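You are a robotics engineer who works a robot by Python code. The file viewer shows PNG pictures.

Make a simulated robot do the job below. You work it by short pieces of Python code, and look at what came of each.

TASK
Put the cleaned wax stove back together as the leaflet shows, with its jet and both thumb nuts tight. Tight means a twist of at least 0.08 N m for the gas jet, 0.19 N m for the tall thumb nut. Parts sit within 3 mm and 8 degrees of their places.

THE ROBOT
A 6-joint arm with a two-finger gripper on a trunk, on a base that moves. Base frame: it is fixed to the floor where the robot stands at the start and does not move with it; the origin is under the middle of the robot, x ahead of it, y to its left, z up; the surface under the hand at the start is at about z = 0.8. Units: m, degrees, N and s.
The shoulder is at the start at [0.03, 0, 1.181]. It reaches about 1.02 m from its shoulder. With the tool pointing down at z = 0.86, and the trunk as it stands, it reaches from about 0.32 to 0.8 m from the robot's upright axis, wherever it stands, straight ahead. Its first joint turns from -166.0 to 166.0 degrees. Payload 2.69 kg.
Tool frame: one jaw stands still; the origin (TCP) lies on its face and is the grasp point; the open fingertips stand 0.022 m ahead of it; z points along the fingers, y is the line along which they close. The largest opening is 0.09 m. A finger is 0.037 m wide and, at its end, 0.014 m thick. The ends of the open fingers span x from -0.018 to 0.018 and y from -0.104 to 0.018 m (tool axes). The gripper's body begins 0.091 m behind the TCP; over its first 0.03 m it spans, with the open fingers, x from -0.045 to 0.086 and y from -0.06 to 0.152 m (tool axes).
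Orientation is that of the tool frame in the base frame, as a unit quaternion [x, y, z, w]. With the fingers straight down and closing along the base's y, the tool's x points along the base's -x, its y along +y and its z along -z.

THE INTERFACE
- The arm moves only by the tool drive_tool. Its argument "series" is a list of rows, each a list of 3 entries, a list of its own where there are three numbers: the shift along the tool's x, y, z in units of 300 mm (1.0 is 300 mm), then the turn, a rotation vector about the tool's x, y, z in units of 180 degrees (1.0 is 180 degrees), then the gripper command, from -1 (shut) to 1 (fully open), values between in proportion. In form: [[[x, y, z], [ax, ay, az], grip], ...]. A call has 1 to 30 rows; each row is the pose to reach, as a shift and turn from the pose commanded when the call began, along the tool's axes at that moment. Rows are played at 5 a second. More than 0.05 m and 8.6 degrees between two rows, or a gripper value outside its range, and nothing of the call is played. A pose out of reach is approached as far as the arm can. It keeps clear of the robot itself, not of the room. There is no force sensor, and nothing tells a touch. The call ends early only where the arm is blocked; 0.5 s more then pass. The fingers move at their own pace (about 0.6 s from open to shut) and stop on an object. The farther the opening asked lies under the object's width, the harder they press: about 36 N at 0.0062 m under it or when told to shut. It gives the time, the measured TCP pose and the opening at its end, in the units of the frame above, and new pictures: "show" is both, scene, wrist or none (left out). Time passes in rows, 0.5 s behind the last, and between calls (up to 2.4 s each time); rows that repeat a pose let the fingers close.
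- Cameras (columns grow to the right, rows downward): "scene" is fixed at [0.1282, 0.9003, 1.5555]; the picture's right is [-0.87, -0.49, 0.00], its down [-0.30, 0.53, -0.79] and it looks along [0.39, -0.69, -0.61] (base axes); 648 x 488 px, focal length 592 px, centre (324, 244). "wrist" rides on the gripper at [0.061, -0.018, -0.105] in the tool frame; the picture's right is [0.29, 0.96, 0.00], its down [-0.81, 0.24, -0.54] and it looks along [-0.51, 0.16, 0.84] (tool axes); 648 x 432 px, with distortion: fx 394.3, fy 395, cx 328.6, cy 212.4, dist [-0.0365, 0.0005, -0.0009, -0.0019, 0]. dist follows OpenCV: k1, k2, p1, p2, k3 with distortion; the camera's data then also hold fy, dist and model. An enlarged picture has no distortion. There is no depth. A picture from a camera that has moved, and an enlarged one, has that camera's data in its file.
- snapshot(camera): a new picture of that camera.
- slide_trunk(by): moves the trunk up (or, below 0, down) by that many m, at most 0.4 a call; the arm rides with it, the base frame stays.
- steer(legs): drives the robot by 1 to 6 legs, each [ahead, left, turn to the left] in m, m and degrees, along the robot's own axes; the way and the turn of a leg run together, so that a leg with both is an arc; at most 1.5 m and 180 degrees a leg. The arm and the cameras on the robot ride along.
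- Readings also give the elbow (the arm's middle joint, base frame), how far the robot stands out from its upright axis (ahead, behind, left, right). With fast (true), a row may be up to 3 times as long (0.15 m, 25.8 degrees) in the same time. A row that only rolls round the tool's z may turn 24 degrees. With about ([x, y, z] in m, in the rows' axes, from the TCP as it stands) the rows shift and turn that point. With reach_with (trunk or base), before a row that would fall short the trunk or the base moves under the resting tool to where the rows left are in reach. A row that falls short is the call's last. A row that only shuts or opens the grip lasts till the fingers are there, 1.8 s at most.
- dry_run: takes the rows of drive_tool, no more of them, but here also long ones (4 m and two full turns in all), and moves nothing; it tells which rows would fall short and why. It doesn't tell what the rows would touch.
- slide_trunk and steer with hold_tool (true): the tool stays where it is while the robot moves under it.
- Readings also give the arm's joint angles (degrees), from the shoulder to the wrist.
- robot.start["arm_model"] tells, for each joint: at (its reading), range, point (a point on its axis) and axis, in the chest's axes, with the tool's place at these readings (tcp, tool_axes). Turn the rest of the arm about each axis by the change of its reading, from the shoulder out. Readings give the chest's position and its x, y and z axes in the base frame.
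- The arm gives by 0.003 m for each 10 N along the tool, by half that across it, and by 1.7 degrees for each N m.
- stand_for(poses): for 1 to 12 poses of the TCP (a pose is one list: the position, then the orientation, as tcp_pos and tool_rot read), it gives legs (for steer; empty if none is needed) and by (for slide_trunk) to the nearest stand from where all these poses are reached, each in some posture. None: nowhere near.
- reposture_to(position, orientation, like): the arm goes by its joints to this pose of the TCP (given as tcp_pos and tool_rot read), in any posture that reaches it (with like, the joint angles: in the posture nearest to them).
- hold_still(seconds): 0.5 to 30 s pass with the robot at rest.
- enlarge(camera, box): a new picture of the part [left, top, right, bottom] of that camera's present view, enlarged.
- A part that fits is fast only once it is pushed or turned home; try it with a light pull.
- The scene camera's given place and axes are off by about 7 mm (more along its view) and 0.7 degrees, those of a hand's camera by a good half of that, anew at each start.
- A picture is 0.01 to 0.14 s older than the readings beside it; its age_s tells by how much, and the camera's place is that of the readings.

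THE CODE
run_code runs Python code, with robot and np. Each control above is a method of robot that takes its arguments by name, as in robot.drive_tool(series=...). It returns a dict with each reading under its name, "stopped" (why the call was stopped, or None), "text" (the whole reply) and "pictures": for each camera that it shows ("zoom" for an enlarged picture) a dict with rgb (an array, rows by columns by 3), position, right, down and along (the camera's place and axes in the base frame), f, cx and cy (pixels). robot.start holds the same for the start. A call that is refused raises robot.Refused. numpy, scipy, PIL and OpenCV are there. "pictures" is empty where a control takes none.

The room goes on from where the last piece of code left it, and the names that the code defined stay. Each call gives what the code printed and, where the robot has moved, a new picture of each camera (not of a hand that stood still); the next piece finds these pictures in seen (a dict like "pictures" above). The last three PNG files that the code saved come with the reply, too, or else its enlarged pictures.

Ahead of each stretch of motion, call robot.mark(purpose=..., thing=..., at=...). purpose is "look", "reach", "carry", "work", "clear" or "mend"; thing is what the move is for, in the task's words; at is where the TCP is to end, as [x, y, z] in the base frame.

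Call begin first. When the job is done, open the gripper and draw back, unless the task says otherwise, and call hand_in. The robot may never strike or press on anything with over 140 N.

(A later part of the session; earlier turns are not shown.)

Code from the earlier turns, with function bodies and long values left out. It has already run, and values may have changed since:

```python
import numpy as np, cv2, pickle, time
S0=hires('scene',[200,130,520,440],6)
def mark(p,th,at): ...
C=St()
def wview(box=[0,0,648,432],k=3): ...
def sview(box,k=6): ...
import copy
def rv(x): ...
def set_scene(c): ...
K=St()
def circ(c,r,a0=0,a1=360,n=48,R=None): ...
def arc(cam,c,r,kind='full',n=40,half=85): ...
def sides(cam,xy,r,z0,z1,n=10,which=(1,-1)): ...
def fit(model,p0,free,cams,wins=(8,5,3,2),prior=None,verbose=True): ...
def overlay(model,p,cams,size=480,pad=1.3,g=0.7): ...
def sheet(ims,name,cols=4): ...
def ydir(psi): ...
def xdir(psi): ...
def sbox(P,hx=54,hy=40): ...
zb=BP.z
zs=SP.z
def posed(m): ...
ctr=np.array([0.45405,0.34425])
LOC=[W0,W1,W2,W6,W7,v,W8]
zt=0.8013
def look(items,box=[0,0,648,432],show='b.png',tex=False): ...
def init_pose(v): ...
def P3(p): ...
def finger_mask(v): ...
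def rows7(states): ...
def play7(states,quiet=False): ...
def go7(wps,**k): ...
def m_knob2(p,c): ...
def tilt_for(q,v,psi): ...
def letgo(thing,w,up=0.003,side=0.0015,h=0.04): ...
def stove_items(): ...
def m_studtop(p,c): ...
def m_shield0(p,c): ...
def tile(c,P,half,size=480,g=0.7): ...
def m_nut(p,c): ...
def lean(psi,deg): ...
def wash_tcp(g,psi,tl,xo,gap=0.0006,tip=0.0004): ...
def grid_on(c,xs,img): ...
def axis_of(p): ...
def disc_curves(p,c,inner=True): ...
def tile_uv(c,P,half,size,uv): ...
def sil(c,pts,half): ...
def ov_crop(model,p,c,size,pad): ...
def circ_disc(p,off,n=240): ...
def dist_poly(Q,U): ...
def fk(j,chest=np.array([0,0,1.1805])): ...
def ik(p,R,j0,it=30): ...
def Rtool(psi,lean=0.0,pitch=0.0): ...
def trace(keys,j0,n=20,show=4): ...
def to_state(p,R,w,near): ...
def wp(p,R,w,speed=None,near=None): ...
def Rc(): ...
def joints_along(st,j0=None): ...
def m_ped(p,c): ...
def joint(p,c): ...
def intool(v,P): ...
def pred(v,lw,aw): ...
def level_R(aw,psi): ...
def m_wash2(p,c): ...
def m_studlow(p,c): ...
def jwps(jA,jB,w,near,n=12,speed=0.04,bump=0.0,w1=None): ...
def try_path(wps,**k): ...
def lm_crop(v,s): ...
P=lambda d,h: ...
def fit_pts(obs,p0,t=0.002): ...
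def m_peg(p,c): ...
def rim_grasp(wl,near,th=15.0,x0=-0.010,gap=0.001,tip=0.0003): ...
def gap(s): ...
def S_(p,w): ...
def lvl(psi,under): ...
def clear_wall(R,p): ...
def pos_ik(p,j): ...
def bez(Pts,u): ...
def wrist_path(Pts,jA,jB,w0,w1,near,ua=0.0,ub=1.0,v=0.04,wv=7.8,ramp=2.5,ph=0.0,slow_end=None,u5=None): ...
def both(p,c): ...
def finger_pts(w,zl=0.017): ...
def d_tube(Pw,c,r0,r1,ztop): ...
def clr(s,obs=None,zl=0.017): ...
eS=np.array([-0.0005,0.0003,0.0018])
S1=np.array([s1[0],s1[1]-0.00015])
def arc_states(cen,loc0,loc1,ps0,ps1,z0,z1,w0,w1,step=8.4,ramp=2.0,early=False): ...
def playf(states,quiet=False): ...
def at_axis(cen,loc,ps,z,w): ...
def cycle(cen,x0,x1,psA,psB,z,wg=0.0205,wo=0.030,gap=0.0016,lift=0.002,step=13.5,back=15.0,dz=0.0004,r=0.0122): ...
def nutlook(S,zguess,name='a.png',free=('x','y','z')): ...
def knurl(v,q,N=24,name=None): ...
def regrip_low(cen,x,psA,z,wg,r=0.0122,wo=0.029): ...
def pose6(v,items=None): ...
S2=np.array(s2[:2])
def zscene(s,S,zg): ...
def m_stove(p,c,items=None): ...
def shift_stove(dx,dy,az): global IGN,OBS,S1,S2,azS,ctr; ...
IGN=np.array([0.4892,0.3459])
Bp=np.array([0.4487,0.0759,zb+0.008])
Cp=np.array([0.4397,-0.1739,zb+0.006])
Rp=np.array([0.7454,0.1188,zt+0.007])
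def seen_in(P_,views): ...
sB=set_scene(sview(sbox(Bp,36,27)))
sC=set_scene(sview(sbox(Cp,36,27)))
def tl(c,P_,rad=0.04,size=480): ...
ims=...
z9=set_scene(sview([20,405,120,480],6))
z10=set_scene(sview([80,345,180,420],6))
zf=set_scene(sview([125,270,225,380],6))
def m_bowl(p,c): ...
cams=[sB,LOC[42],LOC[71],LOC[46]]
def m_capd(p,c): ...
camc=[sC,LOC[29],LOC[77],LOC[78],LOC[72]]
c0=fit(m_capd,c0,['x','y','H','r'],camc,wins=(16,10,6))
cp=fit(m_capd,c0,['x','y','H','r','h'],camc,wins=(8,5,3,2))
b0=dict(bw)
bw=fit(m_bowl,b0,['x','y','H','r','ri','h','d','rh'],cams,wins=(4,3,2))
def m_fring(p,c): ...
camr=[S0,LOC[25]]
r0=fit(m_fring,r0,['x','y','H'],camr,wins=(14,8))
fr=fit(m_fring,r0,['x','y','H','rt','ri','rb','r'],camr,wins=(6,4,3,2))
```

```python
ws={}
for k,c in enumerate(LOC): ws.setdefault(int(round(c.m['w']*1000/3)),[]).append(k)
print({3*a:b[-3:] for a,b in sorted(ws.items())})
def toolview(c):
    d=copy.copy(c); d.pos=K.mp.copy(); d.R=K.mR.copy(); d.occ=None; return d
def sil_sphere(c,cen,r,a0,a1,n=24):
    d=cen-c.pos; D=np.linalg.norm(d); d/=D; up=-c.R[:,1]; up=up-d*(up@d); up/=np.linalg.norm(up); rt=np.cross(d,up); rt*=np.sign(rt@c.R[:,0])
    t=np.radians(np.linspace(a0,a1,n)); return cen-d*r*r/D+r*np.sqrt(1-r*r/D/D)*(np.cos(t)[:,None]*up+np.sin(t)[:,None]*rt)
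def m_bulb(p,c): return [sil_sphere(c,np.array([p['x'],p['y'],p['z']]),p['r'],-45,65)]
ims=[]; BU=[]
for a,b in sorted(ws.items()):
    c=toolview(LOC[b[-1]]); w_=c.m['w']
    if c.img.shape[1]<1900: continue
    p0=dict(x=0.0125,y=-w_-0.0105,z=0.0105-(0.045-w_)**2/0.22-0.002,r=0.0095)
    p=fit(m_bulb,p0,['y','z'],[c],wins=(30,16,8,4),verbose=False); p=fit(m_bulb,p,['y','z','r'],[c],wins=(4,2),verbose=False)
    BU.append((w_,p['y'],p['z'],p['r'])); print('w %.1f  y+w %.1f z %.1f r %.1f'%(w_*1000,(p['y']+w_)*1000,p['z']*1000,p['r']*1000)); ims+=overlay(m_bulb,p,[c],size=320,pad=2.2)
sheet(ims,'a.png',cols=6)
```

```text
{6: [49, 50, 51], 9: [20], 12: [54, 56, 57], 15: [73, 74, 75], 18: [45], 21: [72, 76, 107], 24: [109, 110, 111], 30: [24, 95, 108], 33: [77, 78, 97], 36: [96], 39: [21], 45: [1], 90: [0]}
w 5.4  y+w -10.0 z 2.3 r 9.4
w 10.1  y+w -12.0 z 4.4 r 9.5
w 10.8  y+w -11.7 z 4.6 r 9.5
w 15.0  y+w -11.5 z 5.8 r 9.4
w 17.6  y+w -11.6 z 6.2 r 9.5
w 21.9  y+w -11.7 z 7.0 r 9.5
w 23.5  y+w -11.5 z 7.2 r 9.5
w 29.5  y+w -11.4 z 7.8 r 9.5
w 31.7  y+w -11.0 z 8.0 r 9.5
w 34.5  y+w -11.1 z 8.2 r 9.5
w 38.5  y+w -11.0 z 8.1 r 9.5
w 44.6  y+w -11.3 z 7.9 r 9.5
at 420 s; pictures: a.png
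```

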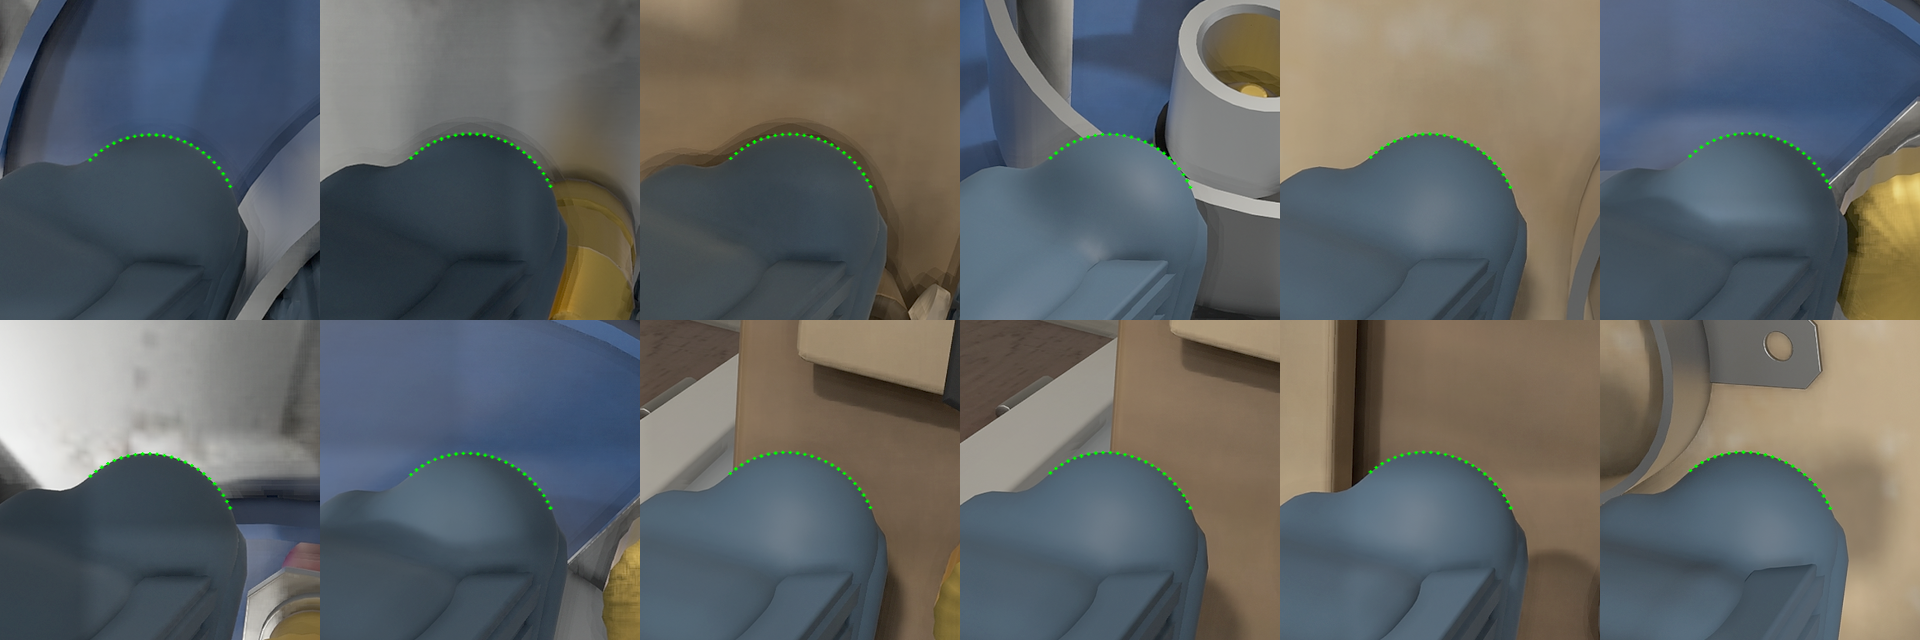

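```python
OBS=[(ctr,0.0409,0.0434,zs+0.0496),(IGN,-1,0.0044,zs+0.047),(IGN,-1,0.0012,zs+0.052),(S1,-1,0.0125,zs+0.0556),(S2,-1,0.0125,zs+0.0556)]
psb=25.0; Rb=Rtool(psb,7.0); btop=np.array([bw['x'],bw['y'],zb+bw['H']])
lb=np.array([0.0,-0.0288-0.003,0.0130])
hov=btop-Rb@lb+[0,0,0.020]-eS
p0=C.p+ydir(C.psi)*0.0015+[0,0,0.002]
pre=[np.r_[C.p+ydir(C.psi)*0.0004,C.psi,0.030,0,0],np.r_[p0,C.psi,0.031,0,0]]
jA,_=ik(p0,Rc(),C.m['j']); jB,e=ik(hov,Rb,[-10,42,0,125,20,15,-35]); print(jA.round(),jB.round(0),e)
Pts=[p0,p0+[0,0,0.04],p0+[0,0,0.065],hov+[0,0.20,0.11],hov+[0,0.03,0.07],hov]
st,JJ=wrist_path(Pts,jA,jB,0.031,0.068,C.psi,ua=0.13,ub=0.93,v=0.04,ramp=3)
st=np.r_[pre,st]
print(len(st),robot.dry_run(series=rows7(st[:30]))['text'][:100])
for s_ in st: print(s_[:3].round(3),round(s_[3]),s_[5:].round(0),np.round(clr(s_+[0,0.0006,0.001,0,0,0,0]),1))
```

```text
[-43.  50.   0.  91.   0.  39. 137.] [-11.  42.   0. 124.  24.  17. -38.] 2.976052860143345e-06
23 every row is in reach
[0.463 0.415 0.905] -94 [0. 0.] [0.1 5. ]
[0.464 0.415 0.907] -94 [0. 0.] [1.2 4.9]
[0.464 0.415 0.916] -94 [ 0. -0.] [1.3 7.8]
[0.464 0.412 0.933] -93 [ 1. -1.] [ 9.5 18.5]
[0.463 0.408 0.94 ] -86 [ 2. -1.] [17.3 25.8]
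[0.461 0.401 0.946] -79 [ 3. -1.] [23.3 32. ]
[0.46  0.393 0.951] -72 [ 4. -1.] [27.9 35.7]
[0.458 0.384 0.954] -65 [ 5. -1.] [31.6 38.6]
[0.456 0.374 0.956] -57 [ 5. -1.] [34.7 40.2]
[0.455 0.362 0.958] -50 [ 6. -1.] [38.4 39.8]
[0.453 0.349 0.958] -43 [ 7. -1.] [42.2 38.2]
[0.451 0.335 0.958] -35 [ 7. -1.] [44.1 34. ]
[0.449 0.319 0.958] -28 [ 7. -1.] [40.4 33.5]
[0.446 0.302 0.956] -21 [ 8. -1.] [33.2 39.4]
[0.444 0.282 0.953] -13 [ 8. -1.] [29.9 51.4]
[0.442 0.261 0.949] -6 [ 8. -1.] [26.5 68.7]
[0.44  0.238 0.943] 1 [ 8. -1.] [28.4 89.7]
[0.439 0.211 0.935] 9 [ 8. -1.] [ 41.6 113.4]
[0.437 0.181 0.924] 16 [ 8. -0.] [ 64.8 140.9]
[0.436 0.148 0.907] 23 [7. 0.] [ 94.6 171.9]
[0.435 0.123 0.887] 27 [7. 1.] [118.8 196.2]
[0.435 0.11  0.872] 25 [6. 2.] [130.8 209.8]
[0.435 0.107 0.865] 25 [6. 3.] [134.2 213.6]
at 420 s; pictures: scene, wrist
```

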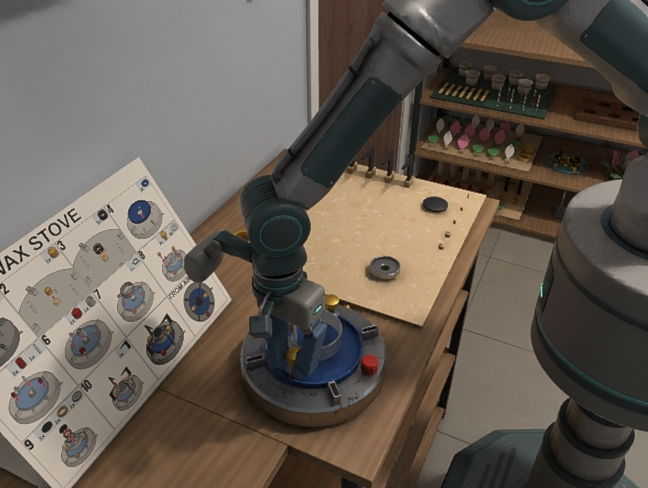

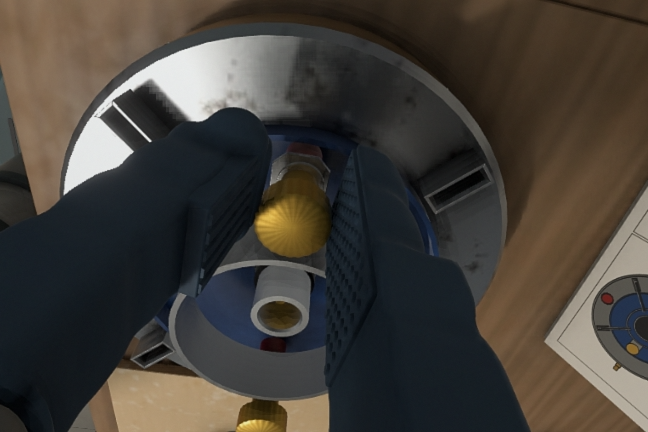

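```python
st[0]=np.r_[C.p,C.psi,0.031,0,0]
mark('clear','thumb nut',st[3][:3])
play7(st[:1],quiet=True)
mark('reach','burner bowl',hov)
play7(st[1:])
v=look([(m_bowl,bw)]); Vb=v
print(intool(v,btop)*1000)
c=toolview(v); w_=c.m['w']; p=fit(m_bulb,dict(x=0.0125,y=-w_-0.011,z=0.003,r=0.0095),['y','z'],[c],wins=(30,16,8,4,2)); print(w_)
```

```text
t 426.3 cmd [0.435  0.1066 0.8652] yaw 25.0 | meas-cmd mm [-0.69  0.86 -0.33] deg [-0.09  0.08 -0.13] | w 68.3 (cmd 68.0) j7 -37.8 chest z 1.1805
cam in read tool [ 0.0611 -0.0165 -0.1065]  in cmd tool [ 0.0612 -0.0153 -0.1061]
dx=-0.91(0.02) dy=0.75(0.01) dz=0.04(0.05) | med px 0.28
true tcp [0.4334 0.1084 0.8661] true-cmd mm [-1.6   1.75  0.88]
[ -0.4583 -35.8505  31.7617]
y=-78.74(0.03) z=3.24(0.04) | med px 0.23
0.0683
at 426 s; pictures: scene, wrist, b.png
```

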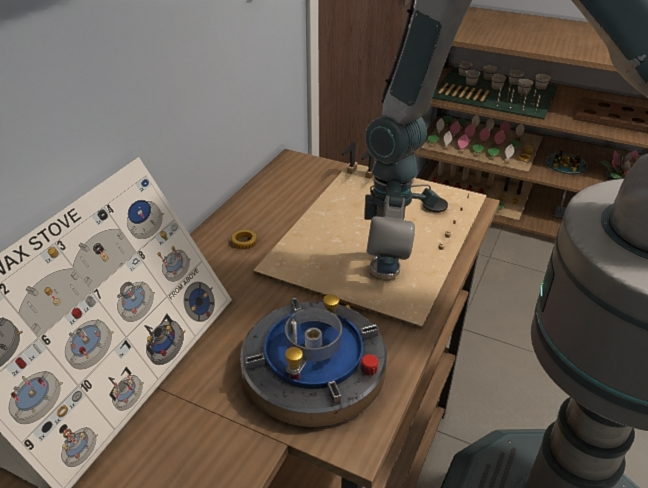

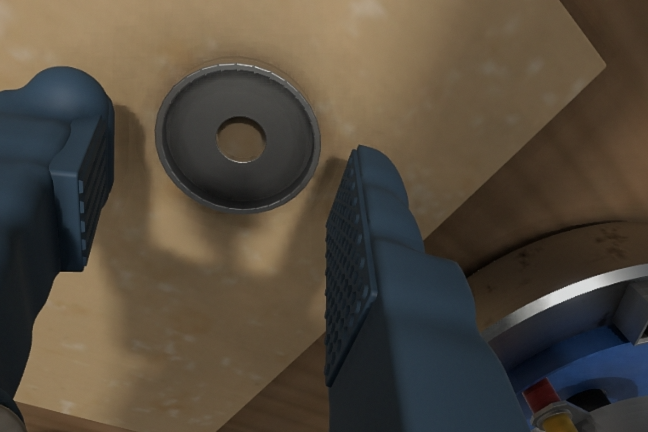

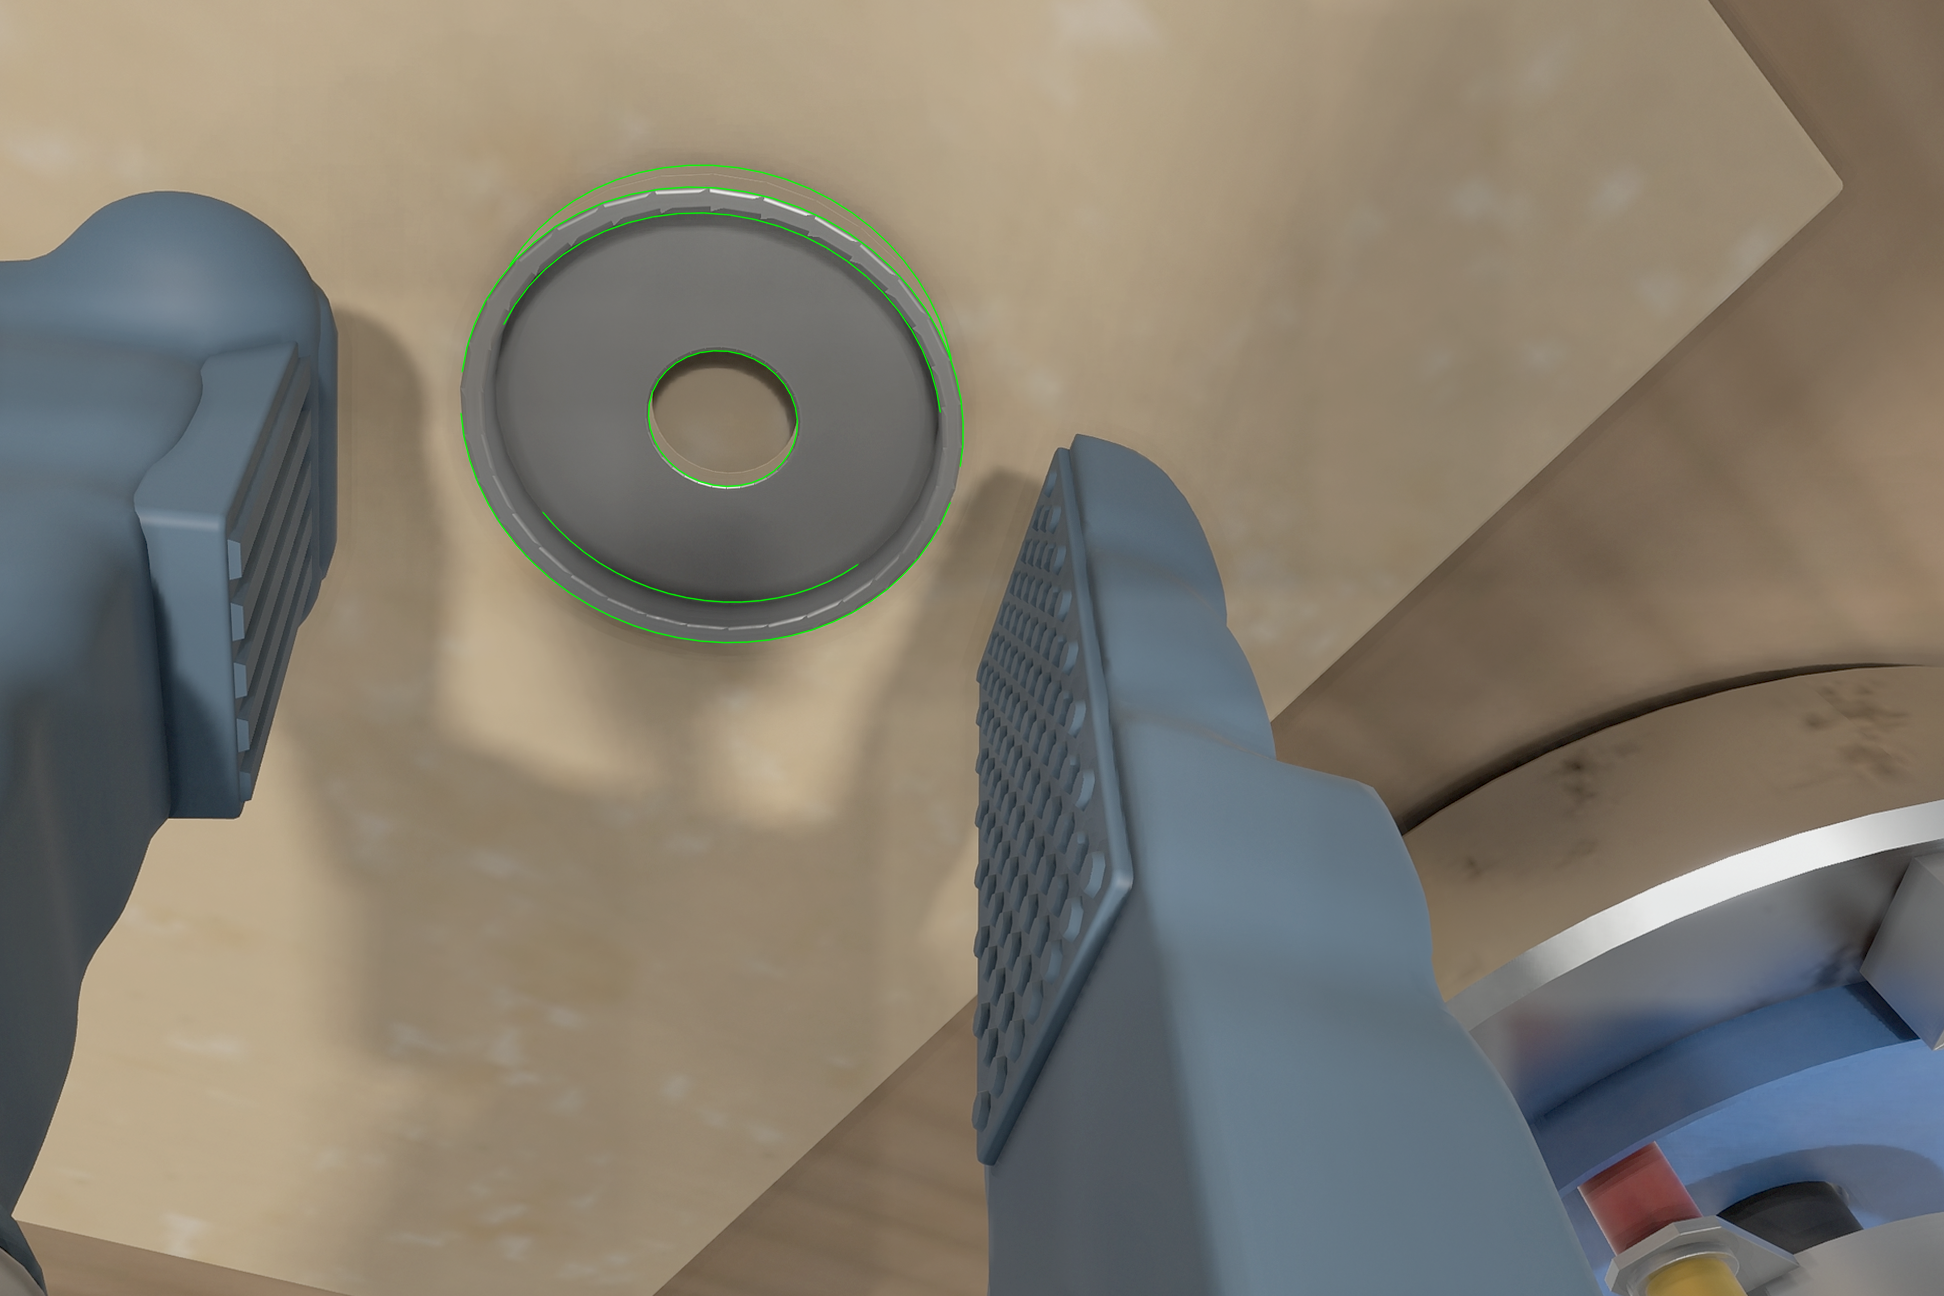

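```python
lb=np.array([0.0,-0.0288-0.0010,0.0128])
tg=btop-v.T[1]@lb-C.err-[0,0,0.0005]
mark('reach','burner bowl',tg)
go7([(tg+[0,0,0.009]+ydir(C.psi)*0.001,C.psi,0.066,0.007),(tg,C.psi,0.064,0.004)],acc=2)
v=look([(m_bowl,bw)],show=None)
print(intool(v,btop)*1000)
sheet([tile(v,btop,420,900),overlay(m_bowl,bw,[v],size=900,pad=1.5)[0]],'a.png')
```

```text
t 428.3 cmd [0.4369 0.1034 0.8452] yaw 25.0 | meas-cmd mm [-0.35 -0.05  1.73] deg [-0.09  0.08 -0.13] | w 63.6 (cmd 64.0) j7 -41.1 chest z 1.1805
cam in read tool [ 0.0615 -0.0173 -0.1061]  in cmd tool [ 0.0617 -0.0167 -0.1079]
dx=-0.45(0.02) dy=1.21(0.01) dz=-0.40(0.04) | med px 0.34
true tcp [0.4359 0.1048 0.8468] true-cmd mm [-1.01  1.32  1.61]
[  0.3479 -29.2003  13.1039]
at 428 s; pictures: scene, wrist, a.png
```

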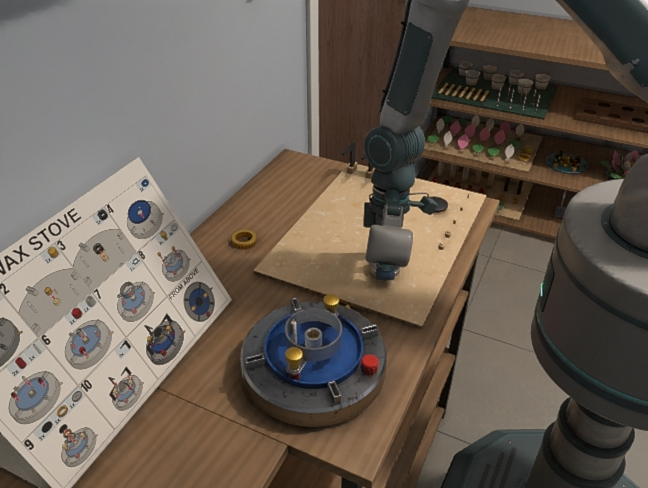

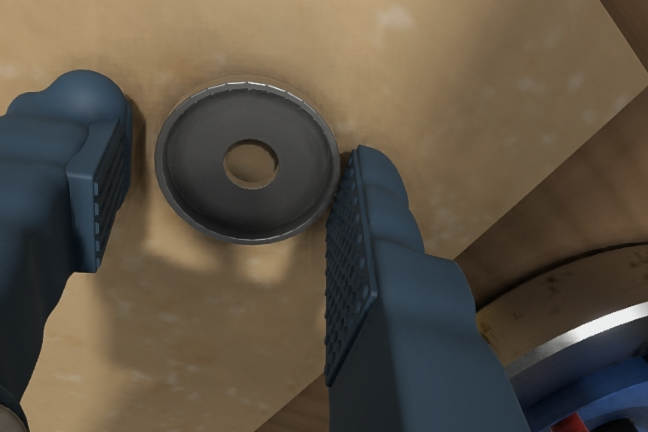

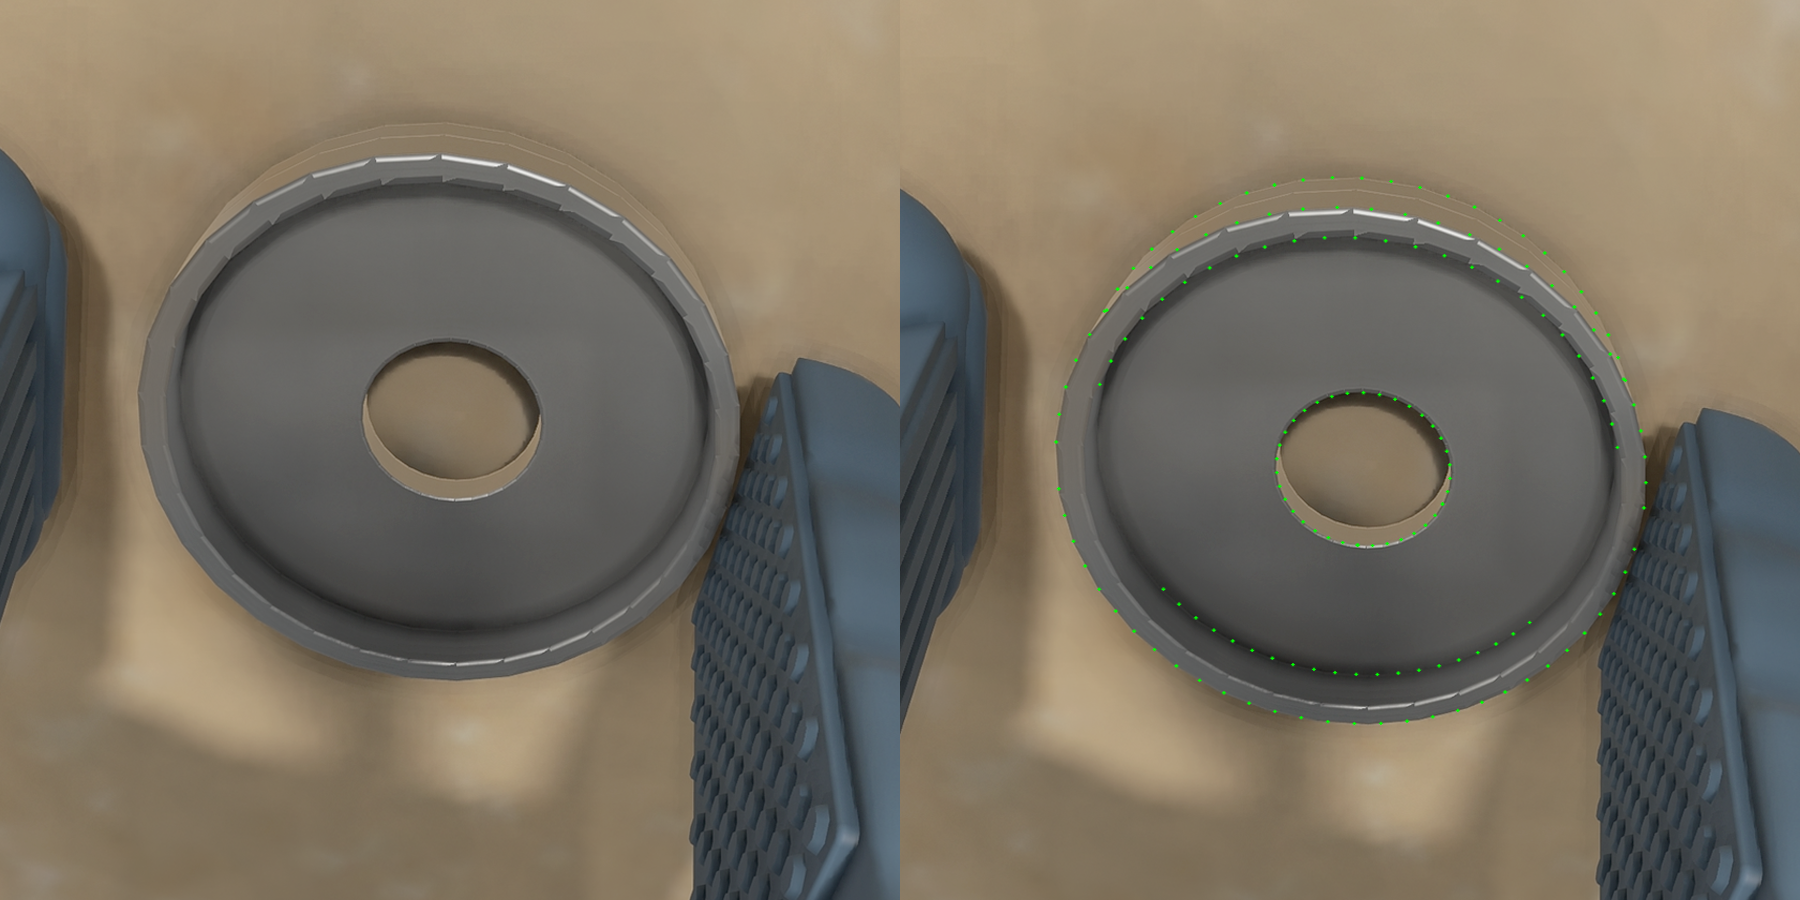

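```python
tg=C.p.copy()
play7([S_(tg,0.060),S_(tg,0.0568),S_(tg,0.0535),S_(tg,0.0535)])
v=wview(); init_pose(v); v.occ=finger_mask(v)
pb=dict(bw); pb.update(ax=0,ay=0,az=0)
q=fit(posed(m_bowl),pb,['x','y','z'],[v],wins=(16,8,4,2))
q=fit(posed(m_bowl),q,['x','y','z','ax','ay'],[v],wins=(4,2))
lbowl=intool(v,P3(q)); print(lbowl*1000,intool(v,P3(q)+[0,0,q['H']])*1000)
sheet([tile(v,btop,420,900),overlay(posed(m_bowl),q,[v],size=900,pad=1.5)[0]],'a.png')
```

```text
t 430.4 cmd [0.4369 0.1034 0.8452] yaw 25.0 | meas-cmd mm [-0.45  0.55  3.93] deg [-0.31  0.02 -0.01] | w 53.1 (cmd 53.5) j7 -40.7 chest z 1.1805
cam in read tool [ 0.062  -0.0185 -0.1041]  in cmd tool [ 0.0619 -0.0168 -0.1082]
x=448.40(0.03) y=79.72(0.03) z=812.52(0.07) | med px 0.48
x=448.23(0.07) y=79.70(0.06) z=812.85(0.12) ax=0.25(0.17) ay=0.50(0.16) | med px 0.57
[ -0.6773 -30.8475  32.4036] [ -0.6473 -28.733   14.724 ]
at 431 s; pictures: scene, wrist, a.png
```

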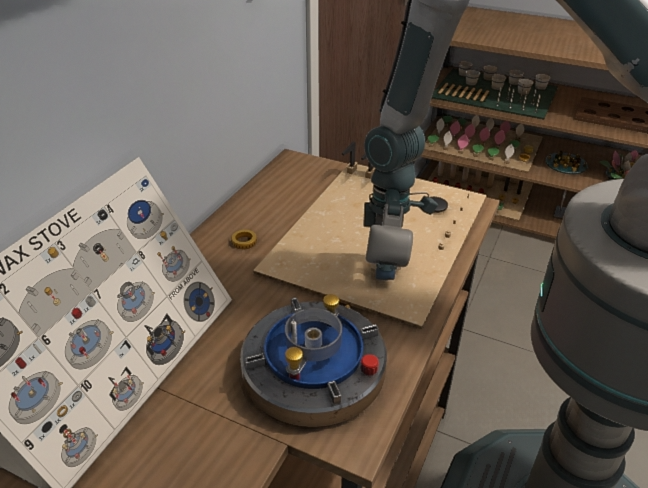

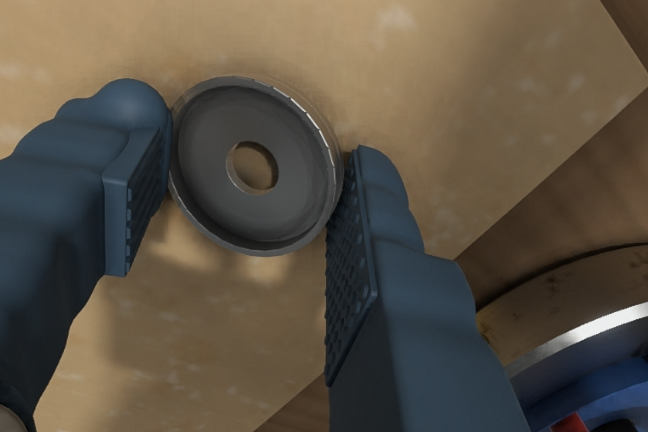

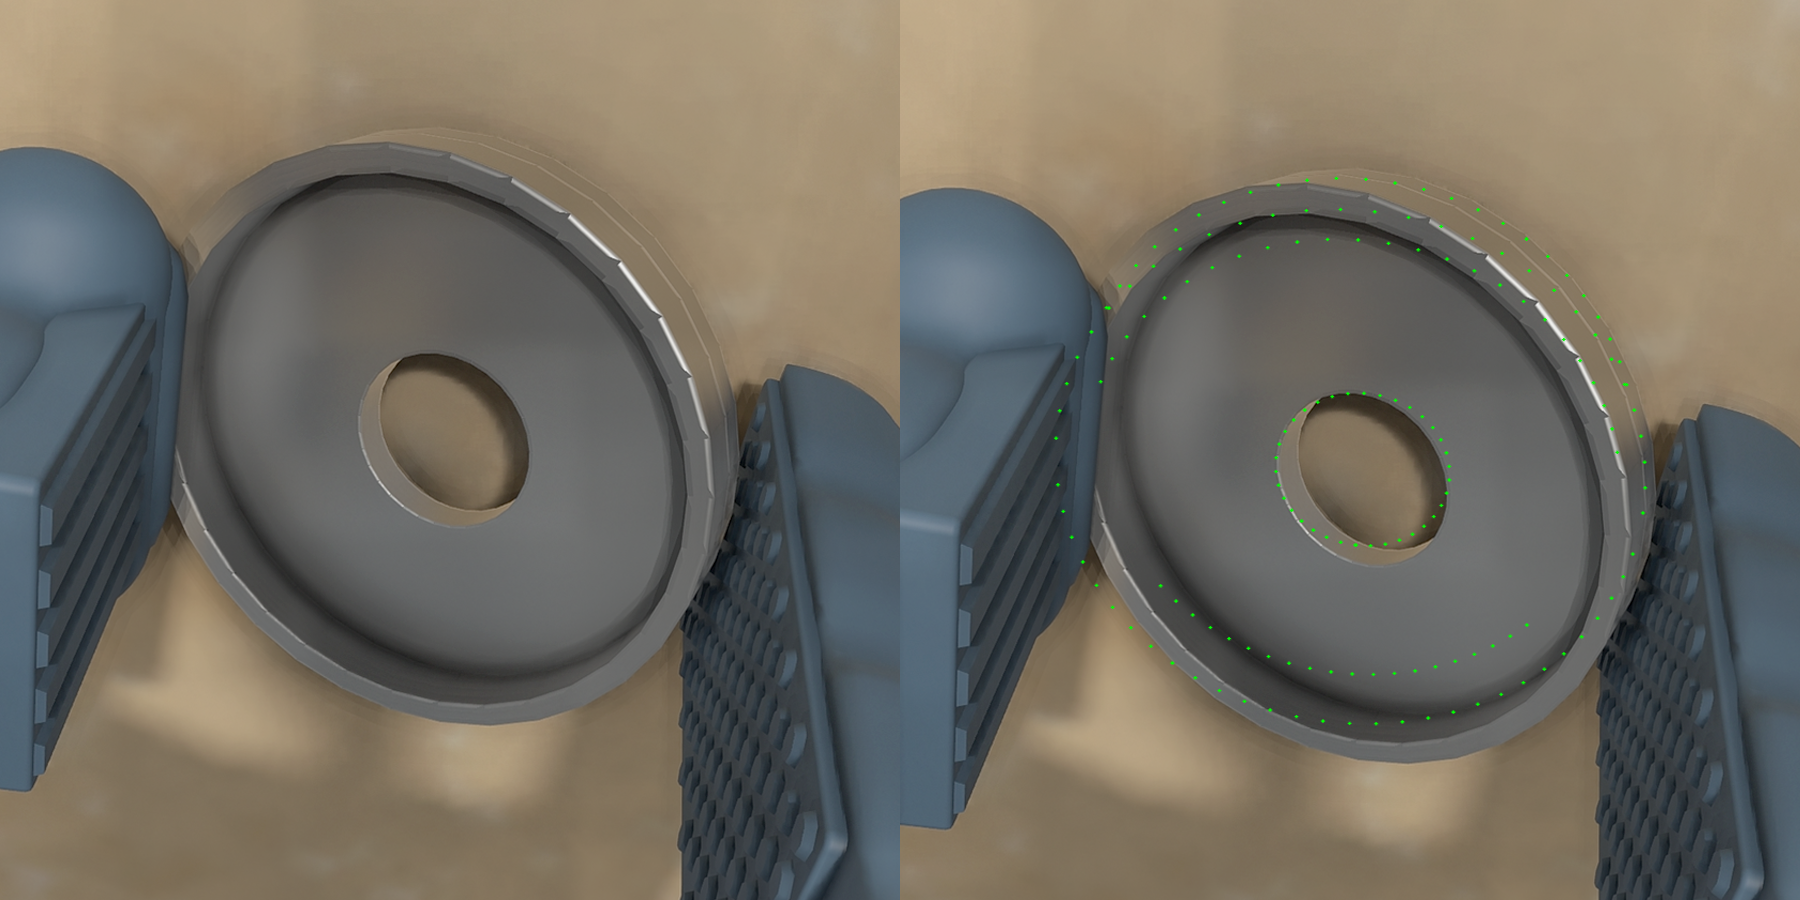

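```python
def m_bowl2(p,c):
    o=(p['x'],p['y']); zt_=p['z']+p['H']
    return [arc(c,(*o,zt_),p['r'],'back',n=60),arc(c,(*o,zt_),p['r'],'front',n=60,half=70),arc(c,(*o,zt_),p['ri'],'front',n=50,half=70),arc(c,(*o,zt_-p['d']),p['rh'],n=36),arc(c,(*o,zt_-p['h']),p['r'],'front',half=55,n=40)]
best=None
for ang in (18,23,28):
    ax_=-xdir(C.psi) if (rv(-xdir(C.psi)*0.1)@[0,0,1])@ydir(C.psi)<0 else xdir(C.psi)
    R_=rv(ax_*np.radians(ang)); cen_=np.array([0.4482,0.0797,zb+0.0165]); o_=cen_-R_@[0,0,0.012]
    p0=dict(bw); p0.update(x=o_[0],y=o_[1],z=o_[2],ax=ax_[0]*ang,ay=ax_[1]*ang,az=0)
    qq=fit(posed(m_bowl2),p0,['x','y','z','ax','ay'],[v],wins=(24,14,8,4,2))
R_=rv(np.radians([qq['ax'],qq['ay'],0])); print('tilt',np.hypot(qq['ax'],qq['ay']))
for nm,h_,r_ in (('rim',0.0178,0.029),('plate bottom',0.0079,0.029),('socket',0,0.0165)):
    Pc=circ([0,0,h_],r_,n=360)@R_.T+P3(qq); L_=(Pc-v.T[0])@v.T[1]
    print(nm,'min y',(L_[L_[:,1].argmin()]*1000).round(1),'max y',(L_[L_[:,1].argmax()]*1000).round(1),'lowest over board %.1f'%((Pc[:,2].min()-zb)*1000))
c=toolview(v); w_=c.m['w']; p=fit(m_bulb,dict(x=0.0125,y=-w_-0.011,z=0.007,r=0.0095),['y','z'],[c],wins=(16,8,4,2))
sheet([tile(v,v.T[0]+v.T[1]@[0.005,-0.057,0.003],200,900),overlay(posed(m_bowl2),qq,[v],size=900,pad=1.5)[0]],'a.png')
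```

```text
x=444.49(0.05) y=82.57(0.04) z=820.67(0.08) ax=21.14(0.11) ay=8.69(0.10) | med px 0.44
x=447.65(0.08) y=82.52(0.06) z=814.18(0.12) ax=14.19(0.15) ay=5.83(0.17) | med px 0.62
x=446.65(0.08) y=84.46(0.06) z=814.13(0.12) ax=19.52(0.15) ay=7.89(0.13) | med px 0.52
tilt 21.055057214594694
rim min y [ -0.9 -58.2  21.6] max y [-0.6 -2.   7.4] lowest over board 7.9
plate bottom min y [ -1.1 -55.8  31.2] max y [-0.8  0.4 17. ] lowest over board -1.4
socket min y [ -1.3 -41.7  35.8] max y [-1.1 -9.8 27.7] lowest over board -4.2
y=-63.88(0.03) z=7.00(0.05) | med px 0.22
at 431 s; pictures: a.png
```

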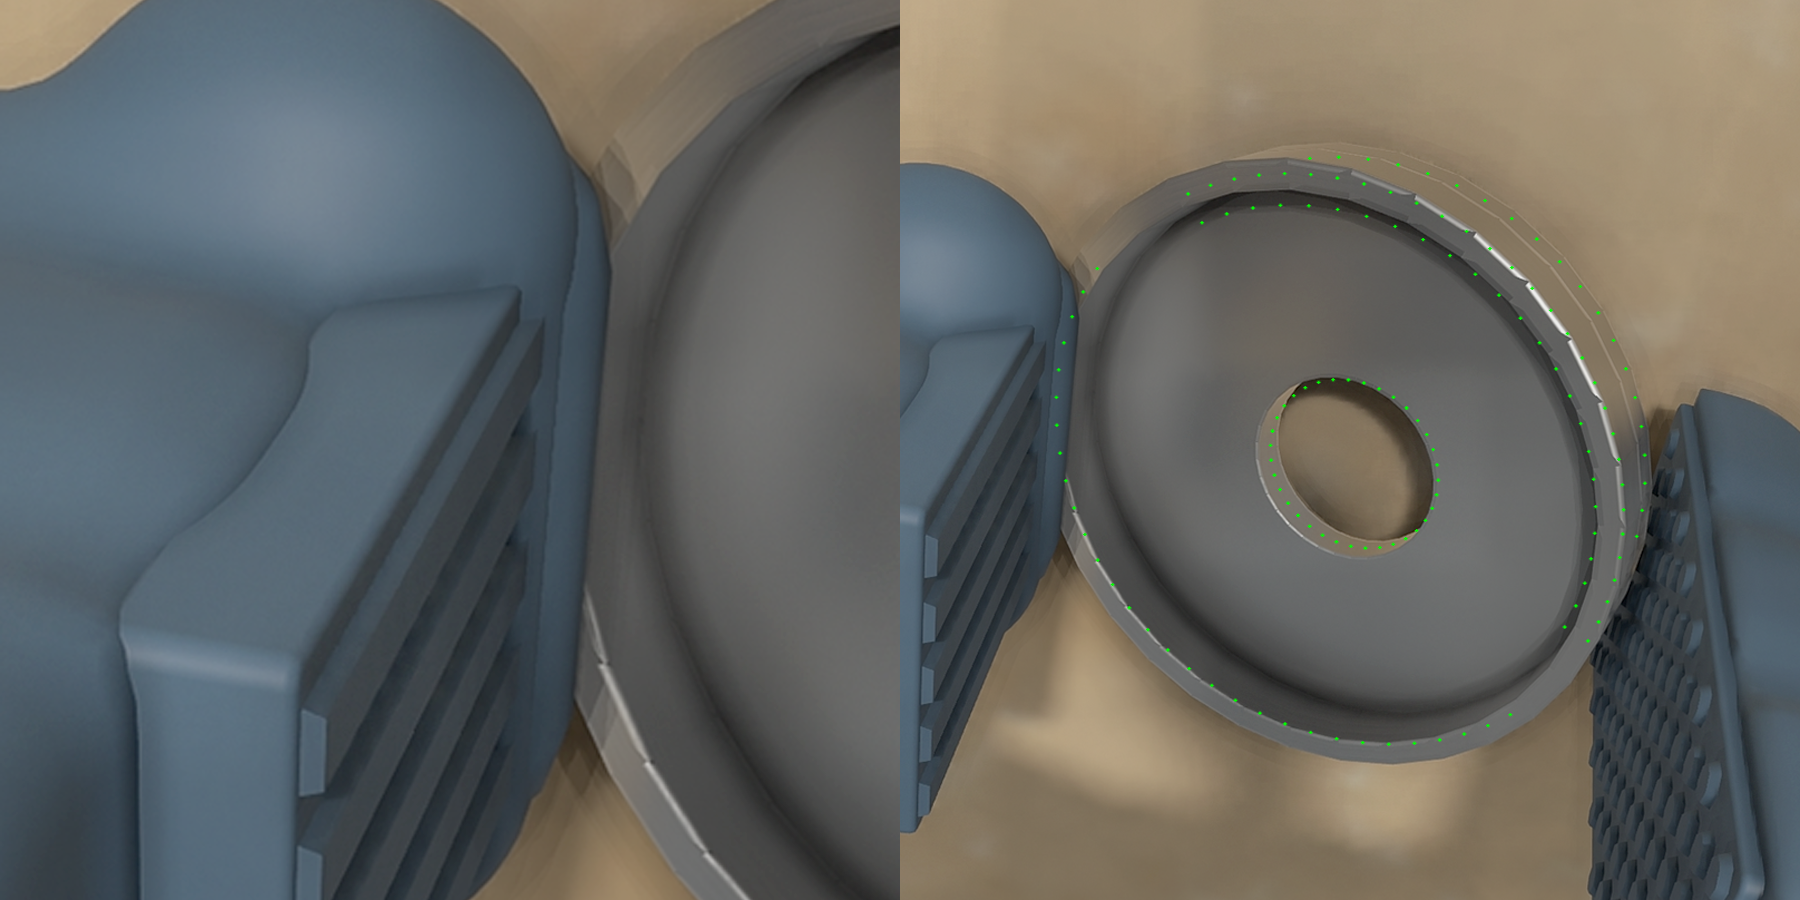

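```python
ang=23; R_=rv(ax_*np.radians(ang)); cen_=np.array([0.4482,0.0785,zb+0.0195]); o_=cen_-R_@[0,0,0.012]
p0=dict(bw); p0.update(x=0.44449,y=0.08257,z=0.82067,ax=21.14,ay=8.69,az=0)
qq=fit(posed(m_bowl2),p0,['x','y','z','ax','ay'],[v],wins=(6,4,2))
R_=rv(np.radians([qq['ax'],qq['ay'],0])); print('tilt',np.hypot(qq['ax'],qq['ay']))
for nm,h_,r_ in (('rim',0.0178,0.029),('plate bottom',0.0079,0.029),('socket',0,0.0165)):
    Pc=circ([0,0,h_],r_,n=360)@R_.T+P3(qq); L_=(Pc-v.T[0])@v.T[1]
    print(nm,'min y',(L_[L_[:,1].argmin()]*1000).round(1),'max y',(L_[L_[:,1].argmax()]*1000).round(1),'lowest over board %.1f'%((Pc[:,2].min()-zb)*1000))
sB2=set_scene(sview(sbox(Bp,36,27)))
sheet([tile(sB2,Bp,130,900),overlay(posed(m_bowl2),qq,[v],size=900,pad=1.3)[0]],'a.png')
```

```text
x=444.49(0.05) y=82.56(0.04) z=820.67(0.08) ax=21.11(0.11) ay=8.69(0.10) | med px 0.45
tilt 22.83110780312288
rim min y [  1.8 -58.6  16. ] max y [ 2.1 -2.8  0. ] lowest over board 13.4
plate bottom min y [  1.6 -55.8  25.5] max y [ 1.9 -0.1  9.6] lowest over board 4.3
socket min y [  1.5 -41.6  29.7] max y [ 1.7 -9.9 20.6] lowest over board 1.8
at 431 s; pictures: a.png
```

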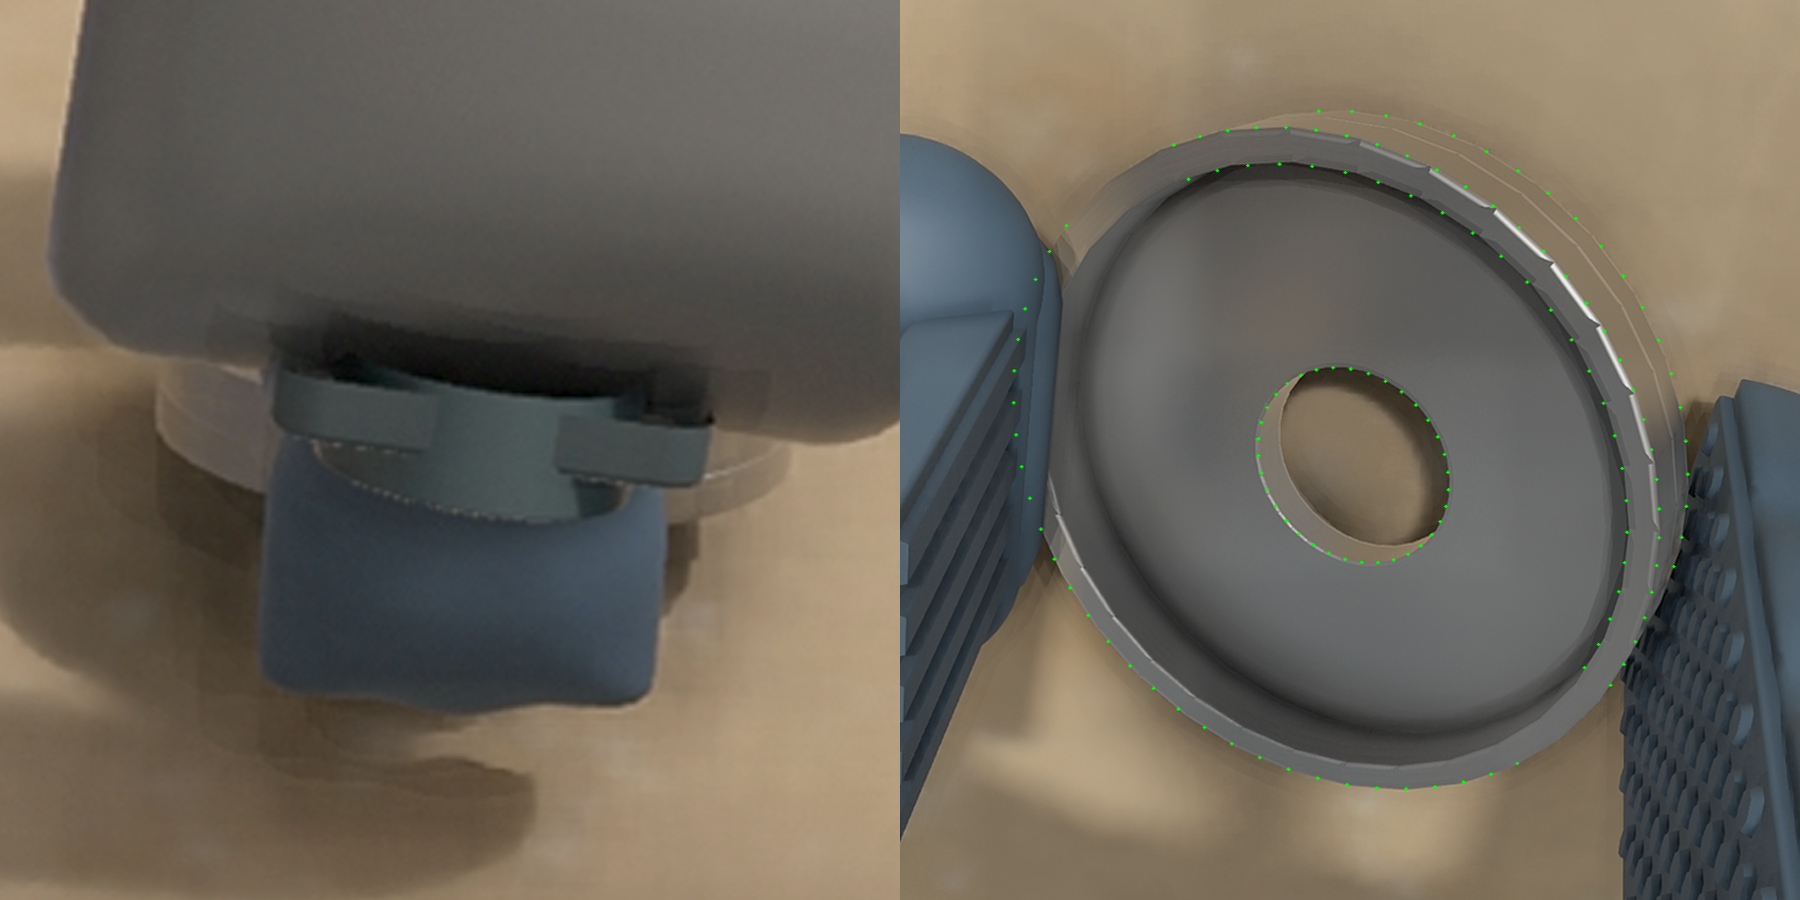

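```python
tg=C.p+ydir(C.psi)*0.0012
mark('mend','burner bowl',tg)
play7([S_((C.p+tg)/2,0.0568),S_(tg,0.060),S_(tg,0.065),S_(tg,0.065)])
v=wview(); init_pose(v); v.occ=finger_mask(v)
q=fit(m_bowl,bw,['x','y','z'],[v],wins=(30,16,8,4,2))
qq=fit(posed(m_bowl),dict(q,ax=0,ay=0,az=0),['x','y','z','ax','ay'],[v],wins=(4,2))
print(intool(v,P3(q)+[0,0,q['H']])*1000)
sheet([tile(v,btop,420,900),overlay(m_bowl,q,[v],size=900,pad=1.5)[0]],'a.png')
```

```text
t 431.5 cmd [0.4364 0.1045 0.8452] yaw 25.0 | meas-cmd mm [1.46 1.26 2.03] deg [-0.34  0.14 -0.  ] | w 64.7 (cmd 65.0) j7 -40.3 chest z 1.1805
cam in read tool [ 0.0629 -0.0183 -0.1051]  in cmd tool [ 0.0606 -0.0171 -0.1074]
x=446.85(0.02) y=79.63(0.01) z=812.50(0.04) | med px 0.38
x=446.98(0.04) y=79.68(0.03) z=812.34(0.05) ax=0.11(0.09) ay=-0.39(0.09) | med px 0.24
[  1.6351 -29.0473  13.4375]
at 432 s; pictures: scene, wrist, a.png
```

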